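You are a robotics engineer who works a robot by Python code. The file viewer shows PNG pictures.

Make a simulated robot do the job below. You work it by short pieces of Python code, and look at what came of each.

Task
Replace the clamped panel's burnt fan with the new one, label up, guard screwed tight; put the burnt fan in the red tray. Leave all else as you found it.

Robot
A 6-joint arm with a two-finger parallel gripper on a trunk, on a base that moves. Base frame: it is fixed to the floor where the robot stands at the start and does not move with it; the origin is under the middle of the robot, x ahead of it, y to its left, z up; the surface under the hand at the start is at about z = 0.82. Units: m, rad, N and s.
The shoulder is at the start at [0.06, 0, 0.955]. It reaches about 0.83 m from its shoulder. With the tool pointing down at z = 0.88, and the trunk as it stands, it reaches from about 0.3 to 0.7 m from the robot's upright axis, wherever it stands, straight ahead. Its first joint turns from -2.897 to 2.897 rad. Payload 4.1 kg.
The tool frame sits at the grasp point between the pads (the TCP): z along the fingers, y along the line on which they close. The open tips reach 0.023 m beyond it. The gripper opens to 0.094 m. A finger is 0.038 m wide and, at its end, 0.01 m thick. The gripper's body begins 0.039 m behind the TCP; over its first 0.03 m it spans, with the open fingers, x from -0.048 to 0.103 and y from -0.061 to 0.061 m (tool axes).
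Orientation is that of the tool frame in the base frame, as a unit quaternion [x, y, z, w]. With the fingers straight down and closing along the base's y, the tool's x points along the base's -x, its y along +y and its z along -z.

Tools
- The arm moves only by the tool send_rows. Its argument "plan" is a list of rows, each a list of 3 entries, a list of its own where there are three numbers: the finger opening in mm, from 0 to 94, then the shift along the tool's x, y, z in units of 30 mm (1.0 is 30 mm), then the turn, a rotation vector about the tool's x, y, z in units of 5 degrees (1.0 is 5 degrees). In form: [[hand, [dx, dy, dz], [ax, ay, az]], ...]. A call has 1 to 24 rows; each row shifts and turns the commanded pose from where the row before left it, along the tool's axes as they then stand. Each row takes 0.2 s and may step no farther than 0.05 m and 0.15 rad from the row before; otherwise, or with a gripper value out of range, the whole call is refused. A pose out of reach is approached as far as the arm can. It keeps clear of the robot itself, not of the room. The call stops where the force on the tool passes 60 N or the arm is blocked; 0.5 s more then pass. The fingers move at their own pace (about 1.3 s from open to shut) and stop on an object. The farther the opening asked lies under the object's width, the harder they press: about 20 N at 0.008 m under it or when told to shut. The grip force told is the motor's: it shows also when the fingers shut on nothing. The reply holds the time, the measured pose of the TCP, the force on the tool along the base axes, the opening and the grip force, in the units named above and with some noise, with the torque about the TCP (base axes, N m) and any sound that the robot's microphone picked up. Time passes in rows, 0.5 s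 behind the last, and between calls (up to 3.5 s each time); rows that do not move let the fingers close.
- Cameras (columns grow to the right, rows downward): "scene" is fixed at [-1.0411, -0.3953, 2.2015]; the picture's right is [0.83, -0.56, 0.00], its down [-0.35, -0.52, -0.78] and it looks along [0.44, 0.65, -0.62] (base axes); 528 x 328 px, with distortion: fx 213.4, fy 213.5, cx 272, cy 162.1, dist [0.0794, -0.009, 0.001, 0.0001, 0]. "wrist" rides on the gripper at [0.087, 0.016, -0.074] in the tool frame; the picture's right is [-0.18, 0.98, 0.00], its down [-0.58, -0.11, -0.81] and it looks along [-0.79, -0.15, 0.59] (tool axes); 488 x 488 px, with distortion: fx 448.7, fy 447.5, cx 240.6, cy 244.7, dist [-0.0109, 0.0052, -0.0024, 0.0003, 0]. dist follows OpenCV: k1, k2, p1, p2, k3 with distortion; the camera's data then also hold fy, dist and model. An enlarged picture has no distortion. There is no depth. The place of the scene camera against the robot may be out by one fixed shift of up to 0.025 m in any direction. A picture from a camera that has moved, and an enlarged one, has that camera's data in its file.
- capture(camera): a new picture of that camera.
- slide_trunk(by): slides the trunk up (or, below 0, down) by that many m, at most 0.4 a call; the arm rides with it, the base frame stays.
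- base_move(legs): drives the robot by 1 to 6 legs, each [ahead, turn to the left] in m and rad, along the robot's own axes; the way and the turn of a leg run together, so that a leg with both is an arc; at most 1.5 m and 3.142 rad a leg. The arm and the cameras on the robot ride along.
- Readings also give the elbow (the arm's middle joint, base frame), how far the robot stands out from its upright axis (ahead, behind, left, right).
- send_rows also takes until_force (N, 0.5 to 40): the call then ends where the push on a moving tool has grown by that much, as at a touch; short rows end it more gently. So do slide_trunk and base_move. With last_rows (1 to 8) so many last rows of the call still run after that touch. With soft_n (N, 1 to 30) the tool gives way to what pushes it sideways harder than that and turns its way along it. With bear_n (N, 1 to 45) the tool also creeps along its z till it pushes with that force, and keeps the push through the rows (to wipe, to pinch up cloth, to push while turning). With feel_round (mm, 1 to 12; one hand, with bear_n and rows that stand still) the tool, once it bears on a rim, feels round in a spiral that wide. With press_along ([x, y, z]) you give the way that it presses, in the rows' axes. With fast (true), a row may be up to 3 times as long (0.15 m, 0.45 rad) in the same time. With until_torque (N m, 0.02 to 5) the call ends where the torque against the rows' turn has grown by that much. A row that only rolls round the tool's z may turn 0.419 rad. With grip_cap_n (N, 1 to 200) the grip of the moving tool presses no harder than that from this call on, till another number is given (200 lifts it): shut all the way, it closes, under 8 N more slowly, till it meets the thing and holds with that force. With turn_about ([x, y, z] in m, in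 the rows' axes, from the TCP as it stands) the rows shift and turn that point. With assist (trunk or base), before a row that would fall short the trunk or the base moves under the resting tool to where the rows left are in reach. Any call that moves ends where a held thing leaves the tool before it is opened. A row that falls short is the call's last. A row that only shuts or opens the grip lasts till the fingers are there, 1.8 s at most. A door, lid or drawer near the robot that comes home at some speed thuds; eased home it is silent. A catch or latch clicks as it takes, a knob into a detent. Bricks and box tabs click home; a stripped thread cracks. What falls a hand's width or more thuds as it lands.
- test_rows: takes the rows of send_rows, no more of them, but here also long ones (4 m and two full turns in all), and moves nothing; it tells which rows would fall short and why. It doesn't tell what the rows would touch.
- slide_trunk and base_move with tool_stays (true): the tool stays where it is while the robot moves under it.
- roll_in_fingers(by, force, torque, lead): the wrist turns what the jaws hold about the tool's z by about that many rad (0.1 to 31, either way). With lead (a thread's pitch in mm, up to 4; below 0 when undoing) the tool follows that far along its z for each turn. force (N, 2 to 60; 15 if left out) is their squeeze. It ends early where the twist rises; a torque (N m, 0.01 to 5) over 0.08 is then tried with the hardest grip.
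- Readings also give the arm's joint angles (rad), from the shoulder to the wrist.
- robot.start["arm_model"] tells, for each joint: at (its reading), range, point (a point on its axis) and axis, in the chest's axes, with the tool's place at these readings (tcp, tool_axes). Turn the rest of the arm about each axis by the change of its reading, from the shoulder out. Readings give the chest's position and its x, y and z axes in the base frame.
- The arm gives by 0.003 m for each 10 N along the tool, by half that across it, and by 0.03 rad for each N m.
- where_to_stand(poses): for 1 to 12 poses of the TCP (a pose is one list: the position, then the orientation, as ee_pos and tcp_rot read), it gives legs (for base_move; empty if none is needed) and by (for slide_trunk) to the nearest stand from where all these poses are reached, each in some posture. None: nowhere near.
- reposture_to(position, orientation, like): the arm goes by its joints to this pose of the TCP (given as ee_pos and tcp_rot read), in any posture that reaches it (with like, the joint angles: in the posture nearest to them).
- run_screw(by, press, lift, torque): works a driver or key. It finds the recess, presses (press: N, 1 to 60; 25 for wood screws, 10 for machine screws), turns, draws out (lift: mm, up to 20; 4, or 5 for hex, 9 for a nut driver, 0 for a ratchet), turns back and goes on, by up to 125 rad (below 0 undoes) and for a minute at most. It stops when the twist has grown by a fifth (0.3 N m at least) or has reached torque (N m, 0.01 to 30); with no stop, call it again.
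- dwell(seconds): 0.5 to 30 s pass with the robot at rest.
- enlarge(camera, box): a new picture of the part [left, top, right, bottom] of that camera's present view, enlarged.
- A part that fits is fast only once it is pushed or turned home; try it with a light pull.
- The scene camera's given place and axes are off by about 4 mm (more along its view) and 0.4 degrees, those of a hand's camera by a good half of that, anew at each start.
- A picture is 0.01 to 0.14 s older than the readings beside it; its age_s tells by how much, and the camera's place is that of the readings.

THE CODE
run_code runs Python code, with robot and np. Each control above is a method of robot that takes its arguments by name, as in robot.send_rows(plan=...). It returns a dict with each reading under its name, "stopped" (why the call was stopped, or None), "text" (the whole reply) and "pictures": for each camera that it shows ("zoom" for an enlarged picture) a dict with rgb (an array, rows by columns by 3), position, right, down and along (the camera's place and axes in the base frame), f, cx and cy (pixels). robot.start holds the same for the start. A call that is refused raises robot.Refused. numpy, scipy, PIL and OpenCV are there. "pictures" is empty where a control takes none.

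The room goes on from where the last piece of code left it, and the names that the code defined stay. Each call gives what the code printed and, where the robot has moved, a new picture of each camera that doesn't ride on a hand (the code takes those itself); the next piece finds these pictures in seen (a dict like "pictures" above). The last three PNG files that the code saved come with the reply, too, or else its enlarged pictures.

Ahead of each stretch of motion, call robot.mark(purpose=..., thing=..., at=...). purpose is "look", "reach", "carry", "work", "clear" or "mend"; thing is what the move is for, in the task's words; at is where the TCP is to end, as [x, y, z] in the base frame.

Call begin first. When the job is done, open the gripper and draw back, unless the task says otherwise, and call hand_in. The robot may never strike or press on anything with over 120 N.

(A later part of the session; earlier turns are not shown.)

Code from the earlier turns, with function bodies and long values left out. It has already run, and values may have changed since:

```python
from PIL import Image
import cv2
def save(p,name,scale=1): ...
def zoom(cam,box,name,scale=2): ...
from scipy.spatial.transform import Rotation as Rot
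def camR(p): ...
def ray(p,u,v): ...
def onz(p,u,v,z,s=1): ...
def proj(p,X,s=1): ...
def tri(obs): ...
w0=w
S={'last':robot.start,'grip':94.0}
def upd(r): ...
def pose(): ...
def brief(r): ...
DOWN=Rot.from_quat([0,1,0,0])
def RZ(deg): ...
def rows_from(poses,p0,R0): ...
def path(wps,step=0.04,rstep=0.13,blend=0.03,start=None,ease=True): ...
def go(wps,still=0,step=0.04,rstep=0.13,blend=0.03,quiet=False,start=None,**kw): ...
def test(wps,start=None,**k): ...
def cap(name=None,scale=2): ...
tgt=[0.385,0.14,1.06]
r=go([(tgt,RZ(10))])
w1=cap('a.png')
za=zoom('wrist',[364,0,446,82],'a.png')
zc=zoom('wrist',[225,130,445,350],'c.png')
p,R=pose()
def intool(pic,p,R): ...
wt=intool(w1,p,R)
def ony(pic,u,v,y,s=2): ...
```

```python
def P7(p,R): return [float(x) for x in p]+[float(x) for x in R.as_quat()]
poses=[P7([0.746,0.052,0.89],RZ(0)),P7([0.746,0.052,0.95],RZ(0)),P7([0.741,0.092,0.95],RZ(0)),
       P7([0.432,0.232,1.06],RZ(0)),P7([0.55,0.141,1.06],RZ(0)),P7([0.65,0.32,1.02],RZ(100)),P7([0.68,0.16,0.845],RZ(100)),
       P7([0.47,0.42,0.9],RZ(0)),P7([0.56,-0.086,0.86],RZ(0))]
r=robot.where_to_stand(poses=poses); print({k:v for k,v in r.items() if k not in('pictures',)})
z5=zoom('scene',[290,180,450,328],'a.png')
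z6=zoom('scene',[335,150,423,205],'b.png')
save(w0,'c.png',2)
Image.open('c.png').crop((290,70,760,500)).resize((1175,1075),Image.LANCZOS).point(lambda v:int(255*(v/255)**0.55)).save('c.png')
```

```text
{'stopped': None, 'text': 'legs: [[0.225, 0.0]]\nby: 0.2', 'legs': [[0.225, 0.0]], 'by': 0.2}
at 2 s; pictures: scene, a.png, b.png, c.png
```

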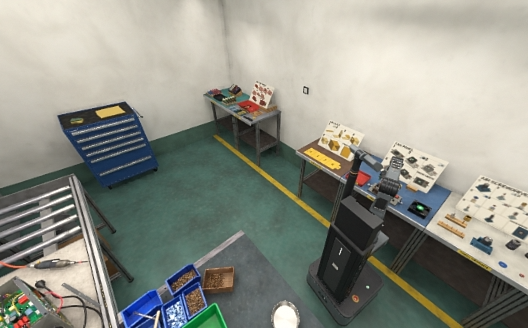

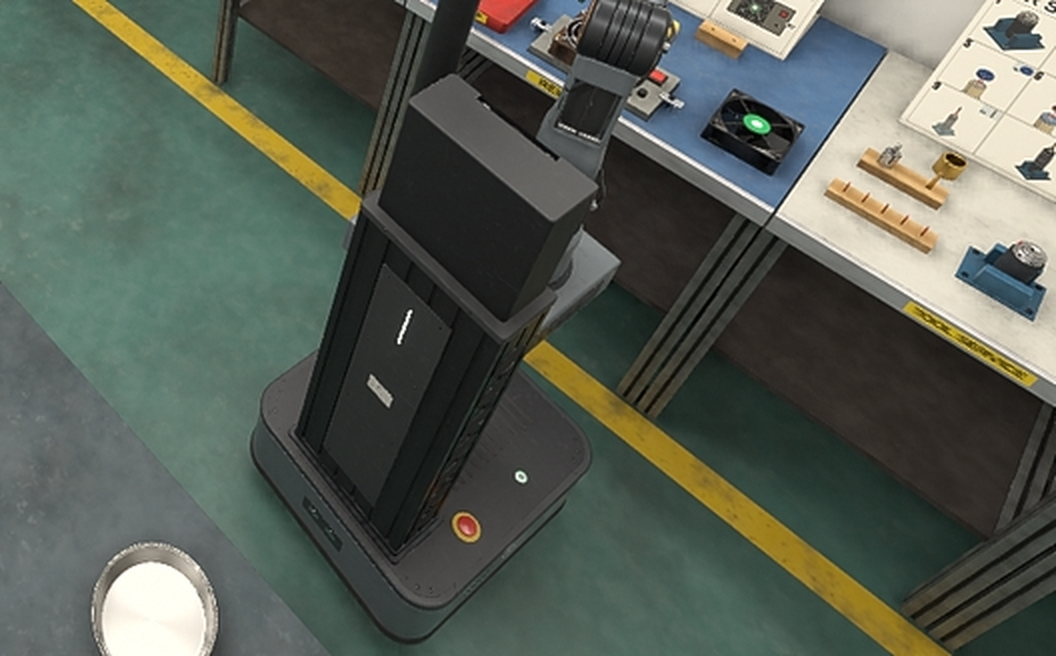

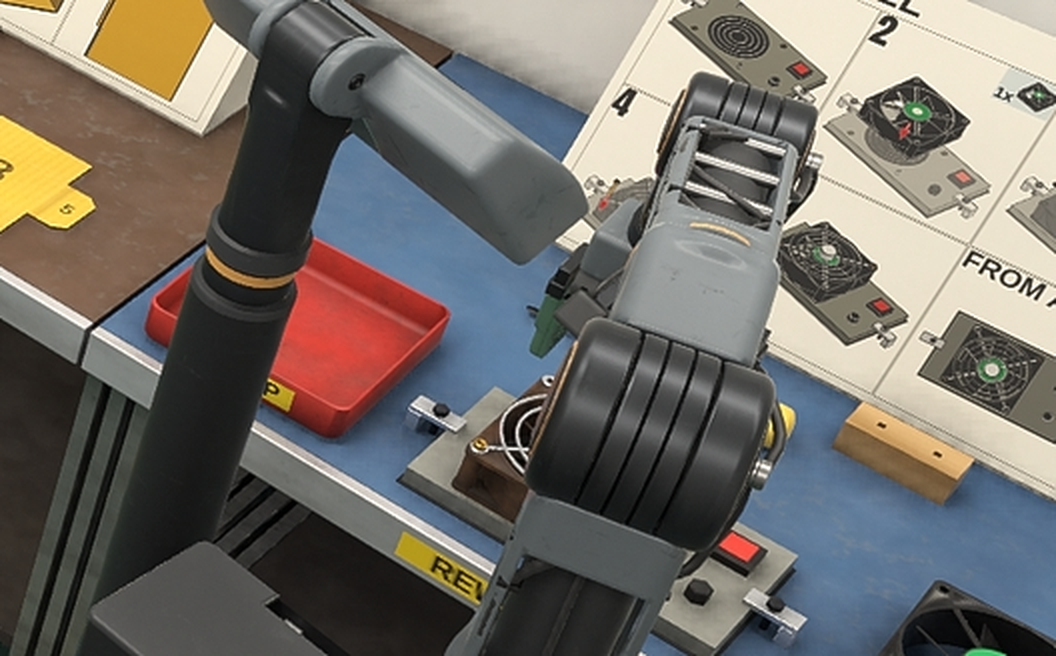

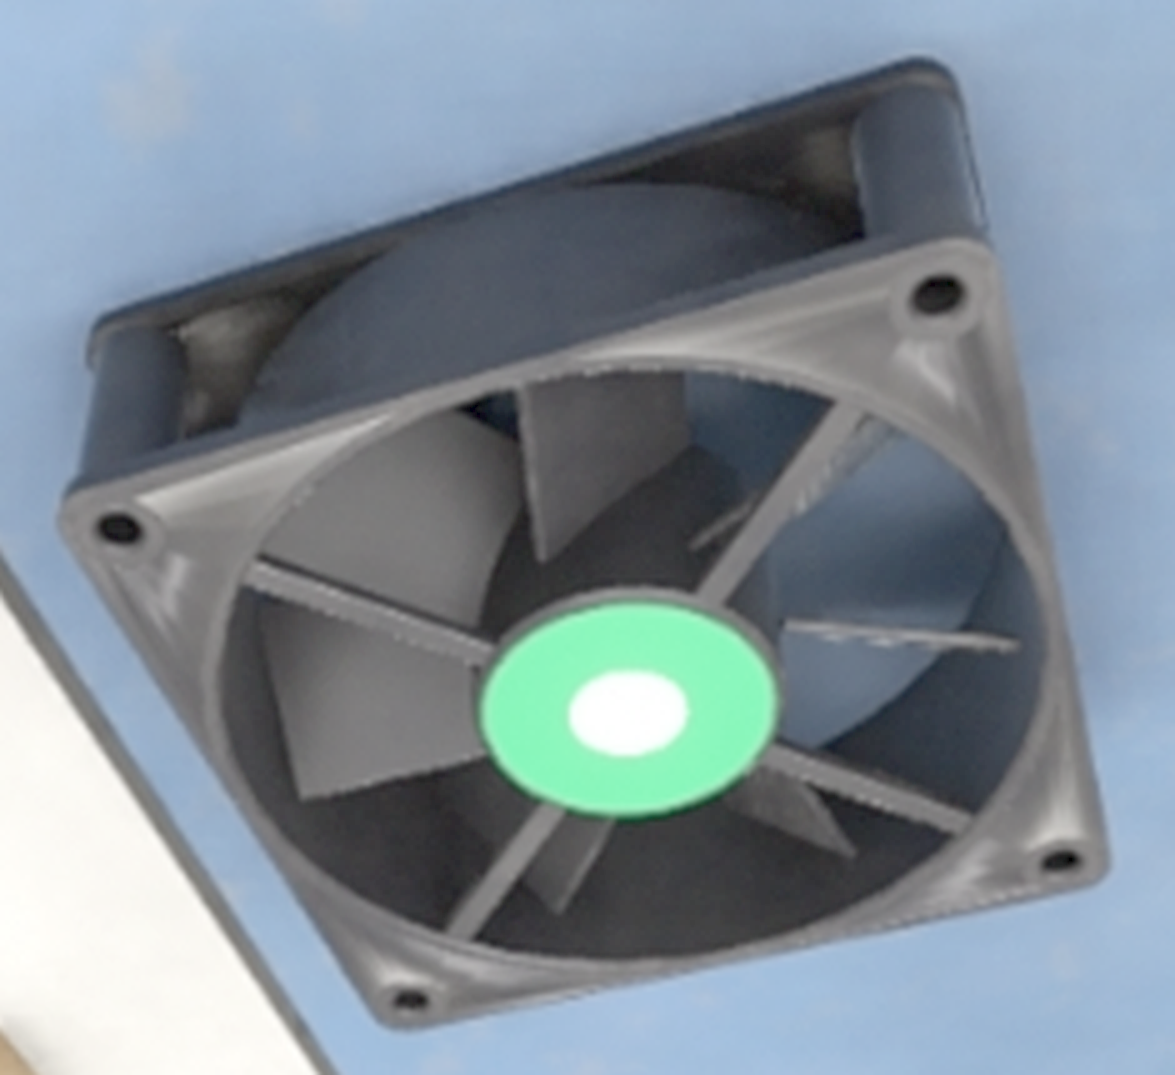

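```python
print('legs',onz(z5,620,390,0,2),onz(z5,655,420,0,2),onz(z5,905,610,0,2))
print('bench edge',onz(z5,772,212,0.82,2),onz(z6,92,328,0.82,2),onz(z6,480,545,0.82,2))
for h in (0.15,0.2,0.25): print('base top',h,onz(z5,590,450,h,2),onz(z5,420,605,h,2),onz(z5,262,400,h,2),'shelf',onz(z5,980,535,h,2),onz(z5,660,312,h,2))
for h in (0.65,0.7,0.75): print('bracket',h,onz(z5,618,258,h,2),onz(z5,585,232,h,2),onz(z5,550,320,h,2))
for sh in (0.05,0.08,0.10):
    print('--- shift',sh)
    for p,R in [([0.746,0.052,0.89],RZ(0)),([0.746,0.052,0.95],RZ(0)),([0.65,0.32,1.02],RZ(100)),([0.68,0.16,0.845],RZ(100)),([0.432,0.232,1.06],RZ(0)),([0.432,0.232,0.9],RZ(0))]:
        print(p,end=' '); test([(np.array(p)-[sh,0,0],R)])
```

```text
legs [ 0.5395 -0.151   0.    ] [ 0.5435 -0.2333  0.    ] [ 0.61   -0.7071  0.    ]
bench edge [ 0.4234 -0.2045  0.82  ] [0.337  0.4958 0.82  ] [0.3932 0.1798 0.82  ]
base top 0.15 [ 0.2733 -0.2066  0.15  ] [-0.2133 -0.2006  0.15  ] [-0.2041  0.2331  0.15  ] shelf [ 0.7455 -0.7071  0.15  ] [ 0.6639 -0.1123  0.15  ]
base top 0.2 [ 0.2413 -0.2112  0.2   ] [-0.2335 -0.2053  0.2   ] [-0.2245  0.2178  0.2   ] shelf [ 0.702  -0.6995  0.2   ] [ 0.6223 -0.1192  0.2   ]
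base top 0.25 [ 0.2092 -0.2158  0.25  ] [-0.2536 -0.2101  0.25  ] [-0.2449  0.2025  0.25  ] shelf [ 0.6584 -0.6919  0.25  ] [ 0.5808 -0.1261  0.25  ]
bracket 0.65 [ 0.2818 -0.0803  0.65  ] [ 0.2799 -0.0153  0.65  ] [ 0.0819 -0.0871  0.65  ]
bracket 0.7 [ 0.2392 -0.0905  0.7   ] [ 0.2373 -0.0275  0.7   ] [ 0.0457 -0.097   0.7   ]
bracket 0.75 [ 0.1965 -0.1006  0.75  ] [ 0.1947 -0.0398  0.75  ] [ 0.0095 -0.107   0.75  ]
--- shift 0.05
[0.746, 0.052, 0.89] every row is in reach
[0.746, 0.052, 0.95] would fall short: row 1 (row 1: the arm is stretched; short by 0.008 m and 0.0 rad; the last pose is in reach with the trunk moved by 0.05 m; with assist the robot looks for a place from which the rows are in reach)
[0.65, 0.32, 1.02] would fall short: row 1 (row 1: the arm is stretched; short by 0.023 m and 0.122 rad; the last pose is in reach with the trunk moved by 0.1 m; with assist the robot looks for a place from which the rows are in reach)
[0.68, 0.16, 0.845] every row is in reach
[0.432, 0.232, 1.06] every row is in reach
[0.432, 0.232, 0.9] every row is in reach
--- shift 0.08
[0.746, 0.052, 0.89] every row is in reach
[0.746, 0.052, 0.95] every row is in reach
[0.65, 0.32, 1.02] every row is in reach
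[0.68, 0.16, 0.845] every row is in reach
[0.432, 0.232, 1.06] every row is in reach
[0.432, 0.232, 0.9] every row is in reach
--- shift 0.1
[0.746, 0.052, 0.89] every row is in reach
[0.746, 0.052, 0.95] every row is in reach
[0.65, 0.32, 1.02] every row is in reach
[0.68, 0.16, 0.845] every row is in reach
[0.432, 0.232, 1.06] every row is in reach
[0.432, 0.232, 0.9] every row is in reach
at 2 s; pictures: scene
```

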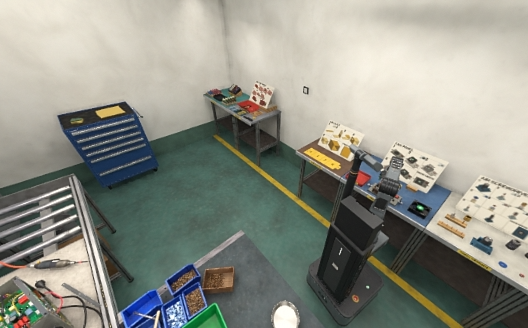

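```python
import time
V={}
def mosaic(key,name=None,n=4,rows=3,show=1.0):
    t=488//n; F=448.7*n; W=488*n; H=488*rows; cx=(240.6+.5)*n-.5; cy=(244.7+.5)*n-.5
    acc=np.zeros((H,W,3),np.float32); cnt=np.zeros((H,W),np.float32); ps=[]
    for j in range(rows):
        for i in range(n):
            l=min(max(i*t-3,0),488-t-6); tp=min(max(j*t-3,0),488-t-6)
            z=robot.enlarge(camera='wrist',box=[l,tp,l+t+6,tp+t+6])['pictures']['zoom']; ps.append(z)
            s=F/z['f']; sy=F/z.get('fy',z['f']); M=np.array([[s,0,cx-s*z['cx']],[0,sy,cy-sy*z['cy']]])
            im=z['rgb'].astype(np.float32)
            acc+=cv2.warpAffine(im,M,(W,H),flags=cv2.INTER_LINEAR); cnt+=cv2.warpAffine(np.ones(im.shape[:2],np.float32),M,(W,H),flags=cv2.INTER_LINEAR)
    m={'rgb':(acc/np.maximum(cnt,1e-3)[...,None]).clip(0,255).astype(np.uint8),'f':F,'cx':cx,'cy':cy}
    for k in ('position','right','down','along'): m[k]=np.mean([z[k] for z in ps],0)
    m['sd']=np.std([np.r_[z['position'],z['along']] for z in ps],0)
    m['tcp']=pose(); m['q']=S['last']['joint angles']; m['w']=S['last']['grip_width']; V[key]=m
    if name: save(m,name,show)
    return m
t0=time.time(); m=mosaic('v1','a.png'); print(time.time()-t0,m['sd'],m['position'],m['along'])
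r=robot.capture(camera='wrist'); print(r.keys(), r['text'])
```

```text
10.479551553726196 [0. 0. 0. 0. 0. 0.] [0.2969 0.1393 1.1346] [ 0.8052 -0.0062 -0.593 ]
dict_keys(['stopped', 'text', 'taken', 'pictures']) taken
at 2 s; pictures: a.png
```

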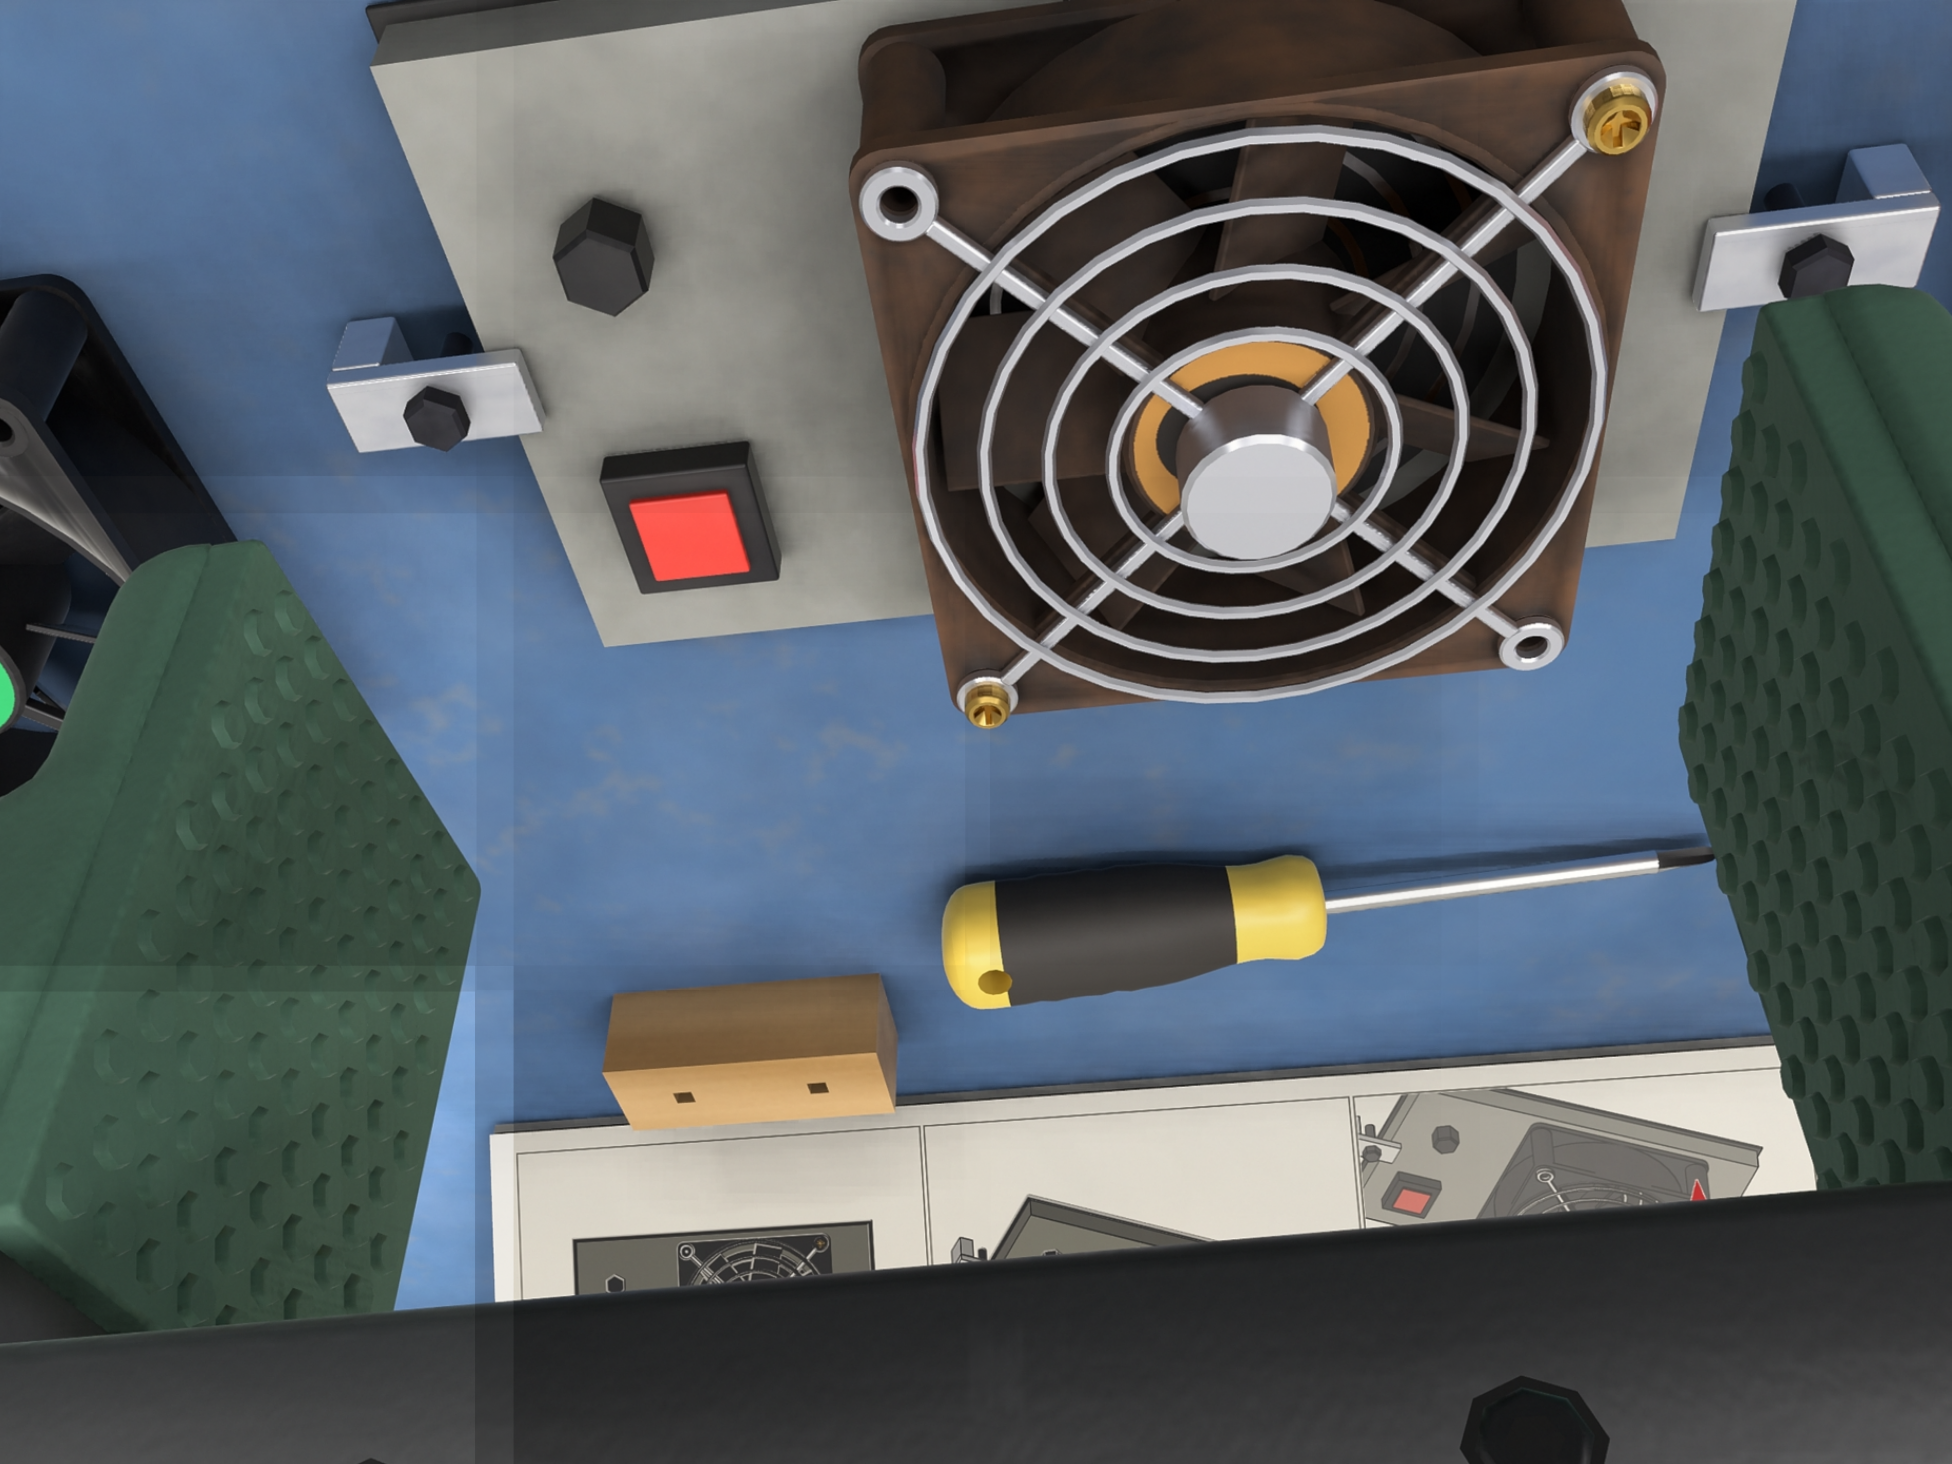

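```python
robot.mark(purpose='reach',thing='screwdriver',at=[0.485,0.139,1.06])
r=upd(robot.base_move(legs=[[0.10,0.0]])); print(r['text'])
m=mosaic('v2','a.png'); print(m['position'],m['along'],m['right'])
print({k:intool(m,*pose())[k] for k in ('position','right','down','along')})
```

```text
clock: 3.2
ee_pos: [0.4859, 0.1397, 1.0604]
tcp_rot: [-0.09, 0.996, 0.001, 0.0]
force: [-0.2, 0.2, -0.7]
moment: [0.0, 0.01, -0.02]
grip_width: 0.094
gripper_force: 0.0
joint angles: [-0.403, -0.065, 0.0, 1.836, 0.002, 1.37, 0.223]
elbow: [0.1765, 0.0089, 1.2711]
trunk travel left (down, up): [-0.385, 0.205]
robot x, y, heading: [0.1015, 0.0034, -0.001]
stands out: [0.435, 0.255, 0.276, 0.268]
chest position: [0.101, 0.0015, 0.9545]
chest axes: [[1.0, 0.0001, 0.0002], [-0.0001, 1.0, -0.0001], [-0.0002, 0.0001, 1.0]]
[0.3972 0.1381 1.1345] [ 0.8059 -0.0044 -0.592 ] [0.0057 1.     0.0004]
{'position': array([ 0.0875,  0.0145, -0.0741]), 'right': array([-0.1849,  0.9828,  0.0016]), 'down': array([-0.5819, -0.1081, -0.806 ]), 'along': array([-0.792 , -0.15  ,  0.5918])}
at 3 s; pictures: scene, a.png
```

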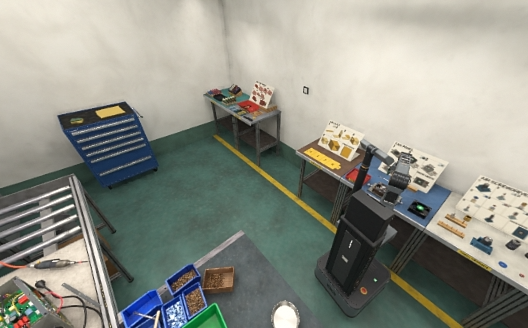

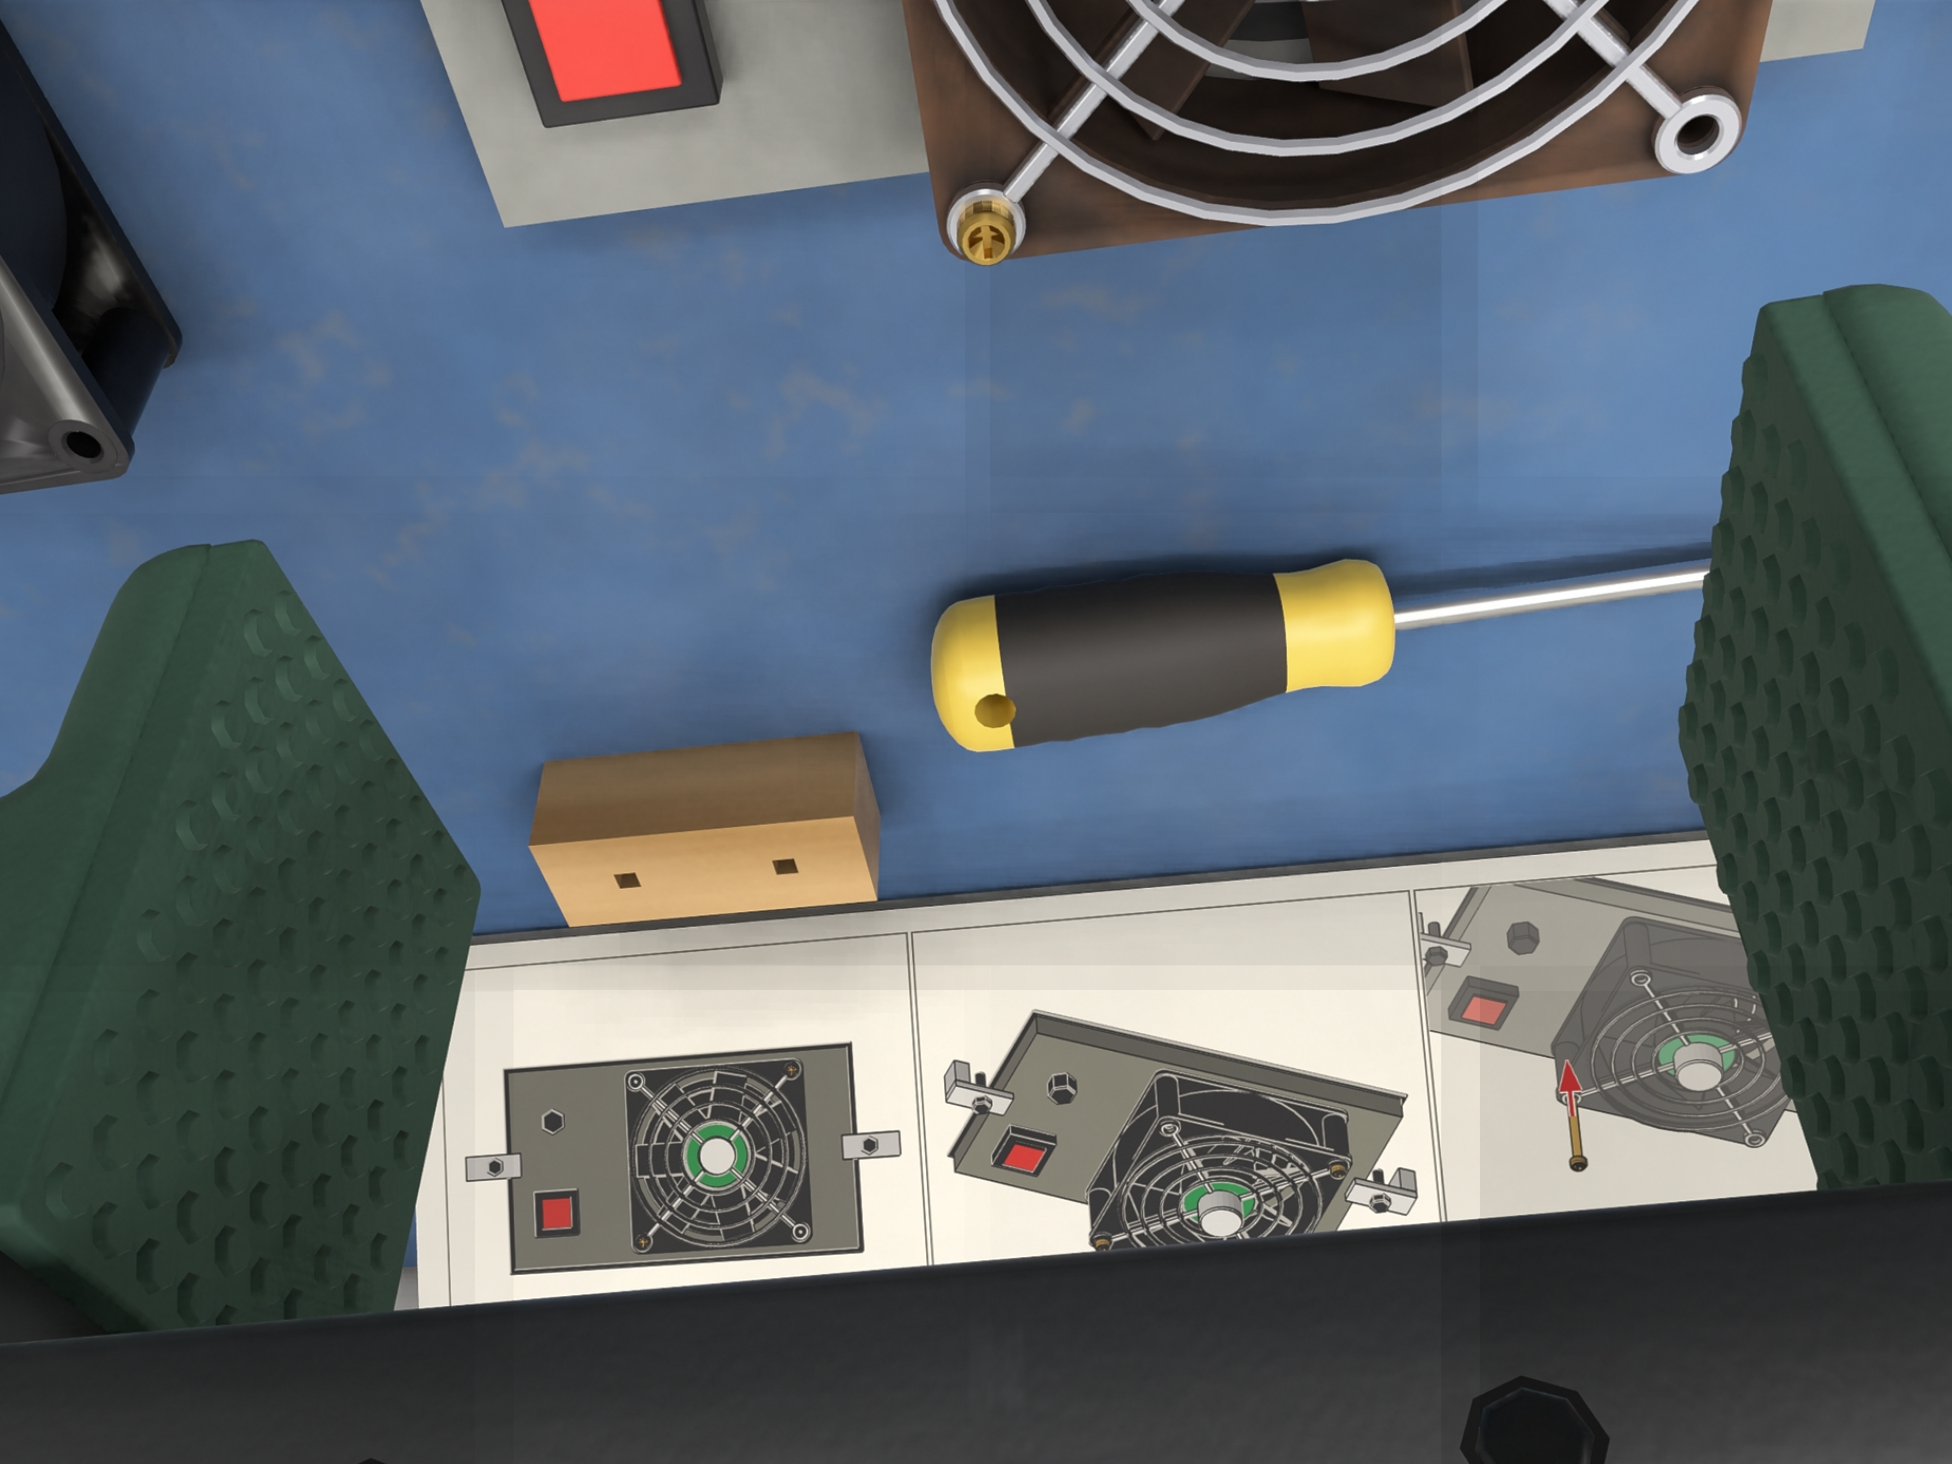

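```python
PAIRS=[(robot.start,w0),({'ee_pos':V['v1']['tcp'][0],'tcp_rot':V['v1']['tcp'][1].as_quat()},w1),(S['last'],V['v2'])]
def mount():
    ts=[];Rs=[]
    for r,c in PAIRS:
        R=Rot.from_quat(r['tcp_rot']); ts.append(R.inv().apply(np.array(c['position'])-r['ee_pos'])); Rs.append((R.inv()*Rot.from_matrix(camR(c))).as_quat())
    return np.mean(ts,0),Rot.from_quat(Rs).mean(),np.std(ts,0)
psi=np.radians(10.65); el=np.arcsin(0.591)
MT=np.array([0.0868,0.0161,-0.074]); 
_r=np.array([-np.sin(psi),np.cos(psi),0]);_a=np.array([-np.cos(psi)*np.cos(el),-np.sin(psi)*np.cos(el),np.sin(el)])
MR=Rot.from_matrix(np.array([_r,np.cross(_a,_r),_a]).T)
def tcp_of(c):
    R=Rot.from_matrix(camR(c))*MR.inv(); return np.array(c['position'])-R.apply(MT),R
def upd(r):
    S['last']=r; c=robot.capture(camera='wrist')['pictures']['wrist']; S['cam']=c
    PAIRS.append(({'ee_pos':r['ee_pos'],'tcp_rot':r['tcp_rot']},{k:v for k,v in c.items() if k!='rgb'})); return r
def pose(): return tcp_of(S['cam'])
def brief(r):
    p,R=pose();R=R.as_matrix()
    print('t',r['clock'],'pos',p,'z',R[:,2],'yaw %.2f'%np.degrees(np.arctan2(-R[0,1],R[1,1])),'F',r['force'],'M',r['moment'],'w',r['grip_width'],'gf',r['gripper_force'],'stop',r['stopped'])
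    for l in r['text'].split('\n'):
        if l.split(':')[0] not in ('clock','ee_pos','tcp_rot','force','moment','grip_width','gripper_force','joint angles','elbow','trunk travel left (down, up)','robot x, y, heading','stands out','chest position','chest axes',"joints allow a turn about the tool's z of"): print('   >',l)
S['cam']=V['v2']
print(tcp_of(w0)[0],tcp_of(w0)[1].as_quat())
tgt=[0.56,0.09,1.02]
robot.mark(purpose='reach',thing='screwdriver',at=[0.683,0.15,0.846])
r=go([(tgt,RZ(102))])
print(r['ee_pos'],r['joint angles'])
m=mosaic('v3','a.png')
```

```text
[ 0.4229 -0.0805  1.0086] [ 0.0005  1.     -0.0011  0.0004]
t 6.4 pos [0.5586 0.091  1.0197] z [ 0.0003 -0.0059 -1.    ] yaw 102.28 F [-0.7, 0.2, -0.4] M [-0.02, 0.03, 0.01] w 0.094 gf 0.0 stop None
[0.5596, 0.0918, 1.0191] [-0.227, 0.133, 0.0, 1.735, -0.005, 1.274, -1.555]
at 6 s; pictures: scene, a.png
```

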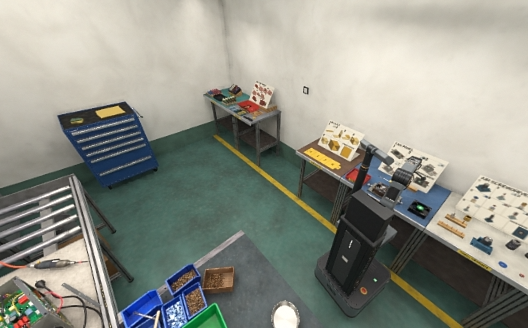

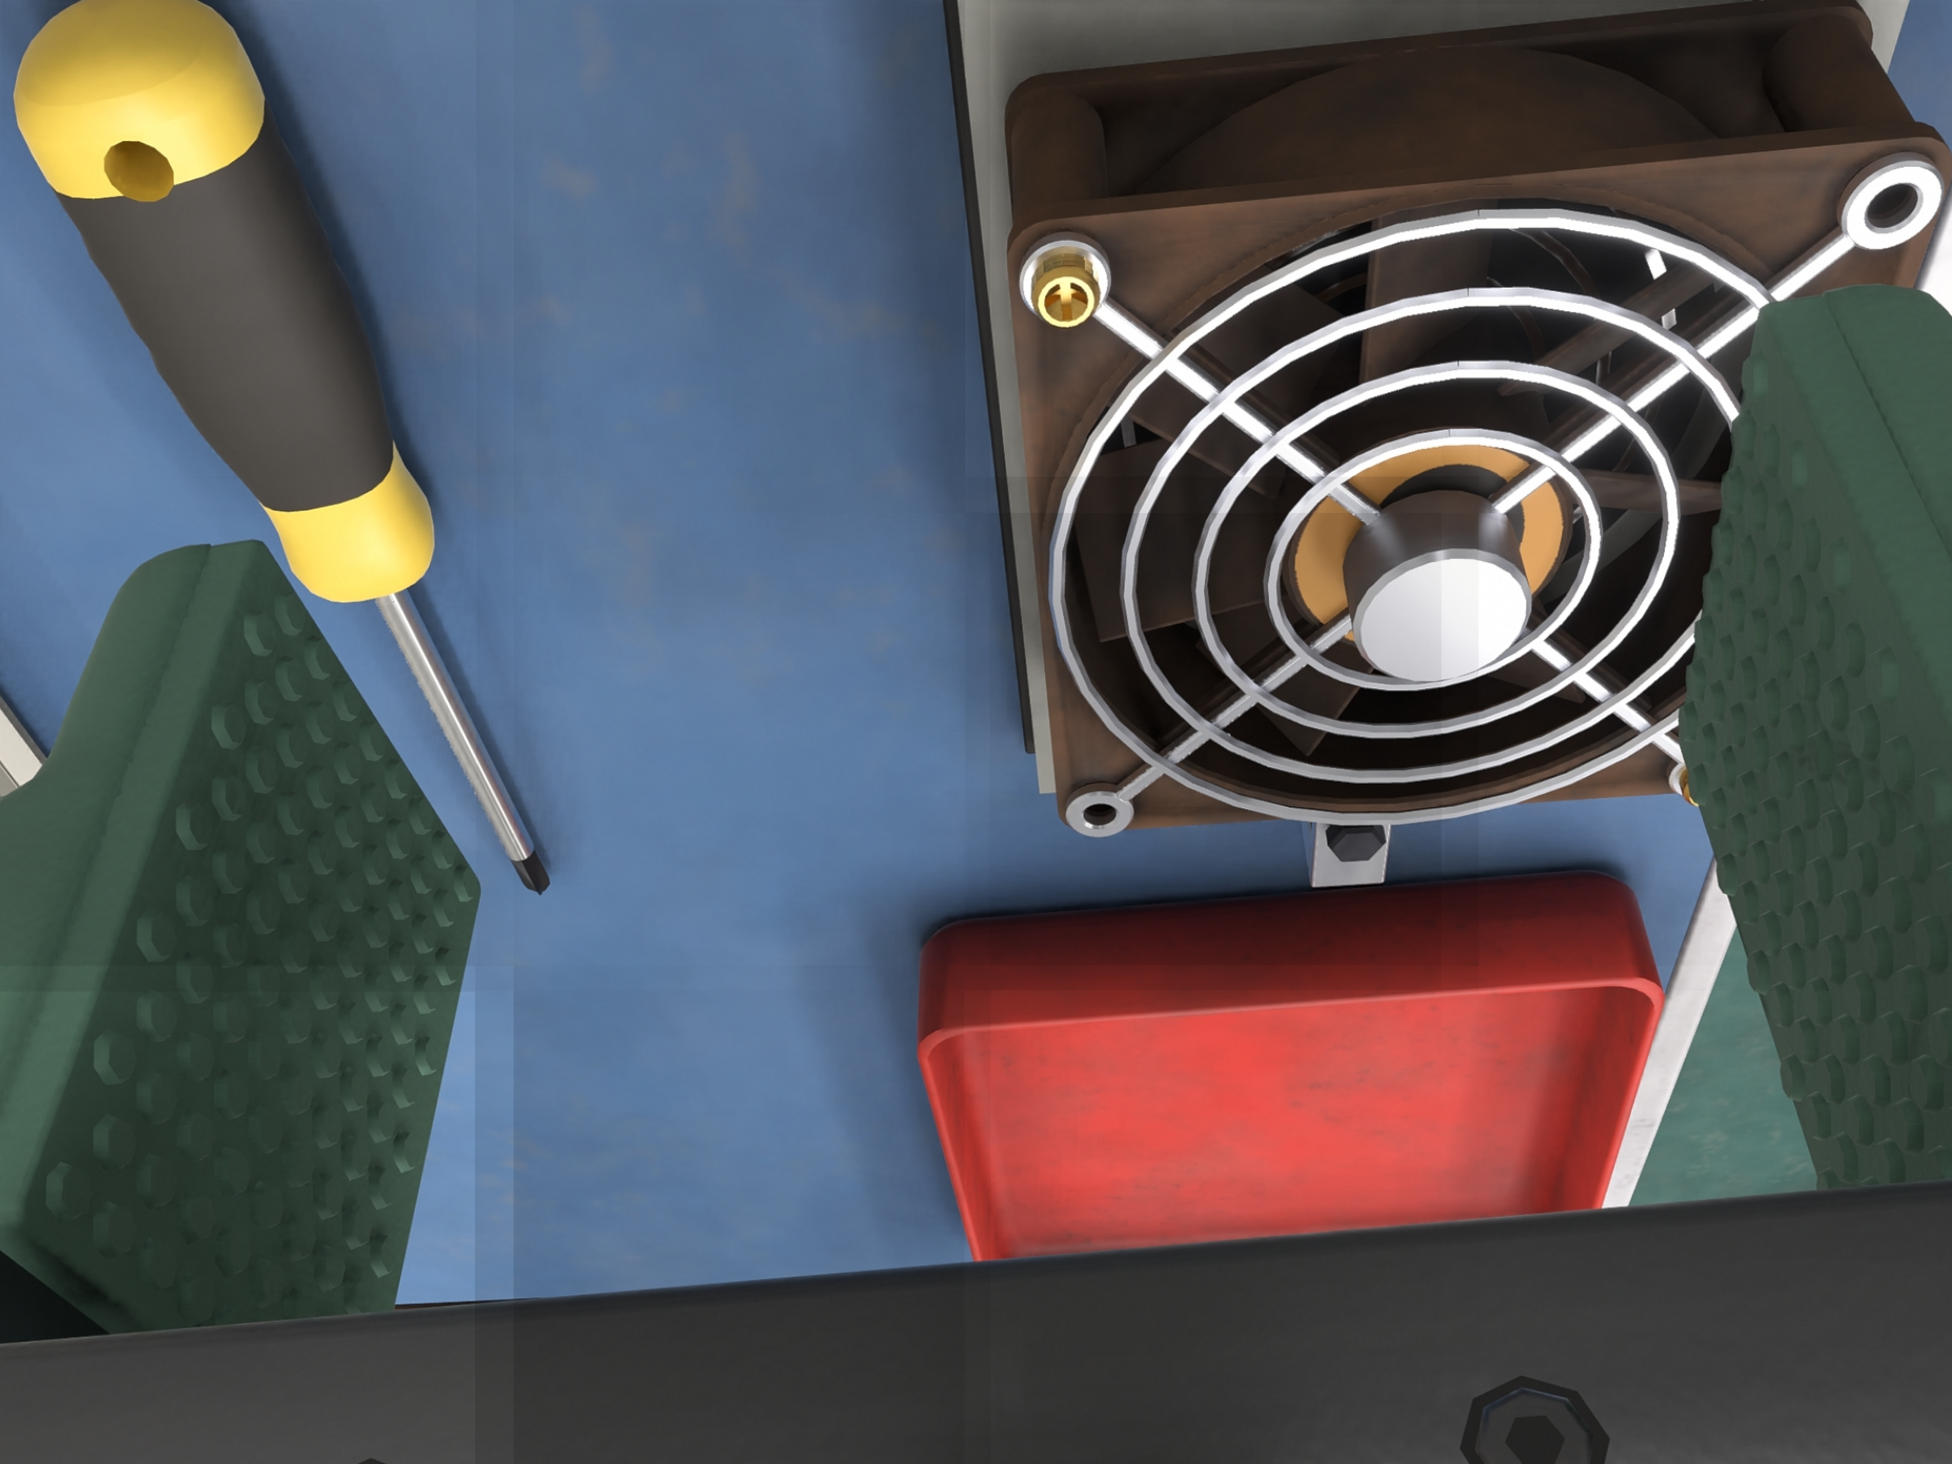

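```python
from PIL import ImageDraw
def sheet(items,name,half=50,k=4,cols=4):
    n=len(items);rows=(n+cols-1)//cols;Z=2*half*k
    im=Image.new('RGB',(Z*cols,Z*rows))
    for i,(key,lab,u,v) in enumerate(items):
        src=V[key]['rgb'] if isinstance(key,str) else key['rgb']
        M=np.array([[k,0,Z/2-k*u],[0,k,Z/2-k*v]],float)
        t=Image.fromarray(cv2.warpAffine(src,M,(Z,Z),flags=cv2.INTER_CUBIC));d=ImageDraw.Draw(t)
        c=Z/2
        d.line([c-10,c,c+10,c],fill=(0,255,0));d.line([c,c-10,c,c+10],fill=(0,255,0));d.text((3,3),f'{key if isinstance(key,str) else ""} {lab}',fill=(0,255,0))
        im.paste(t,((i%cols)*Z,(i//cols)*Z))
    im.save(name)
OBS={'v1':dict(eNR=(899,204),eFL=(1531,646),sB=(988,713),sA=(1619,127),knob=(1258,501),r1=(749,571),r2=(655,581),pFR=(605,646),pFL=(1675,538),b1=(604,1073),b2=(877,1052),b3=(894,1111),b4=(633,1130),h1=(684,1097),h2=(818,1088),hh=(995,982)),
'v2':dict(eFL=(1697,133),sB=(986,243),r1=(682,85),r2=(561,101),pFR=(505,227),pFL=(1863,47),b1=(529,846),b2=(853,816),b3=(877,900),b4=(569,926),h1=(627,880),h2=(785,866),hh=(995,711)),
'v3':dict(eNR=(1893,205),eFL=(1099,813),sB=(1066,301),knob=(1442,620),pFL=(1040,793),hh=(139,171))}
it=[(k,n,*uv) for k in OBS for n,uv in OBS[k].items()]
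sheet([i for i in it if i[1][0] in 'es' or i[1]=='hh'],'a.png',half=50,k=4,cols=4)
sheet([i for i in it if not(i[1][0] in 'esk' or i[1]=='hh')],'b.png',half=15,k=8,cols=7)
```

```text
at 6 s; pictures: a.png, b.png
```

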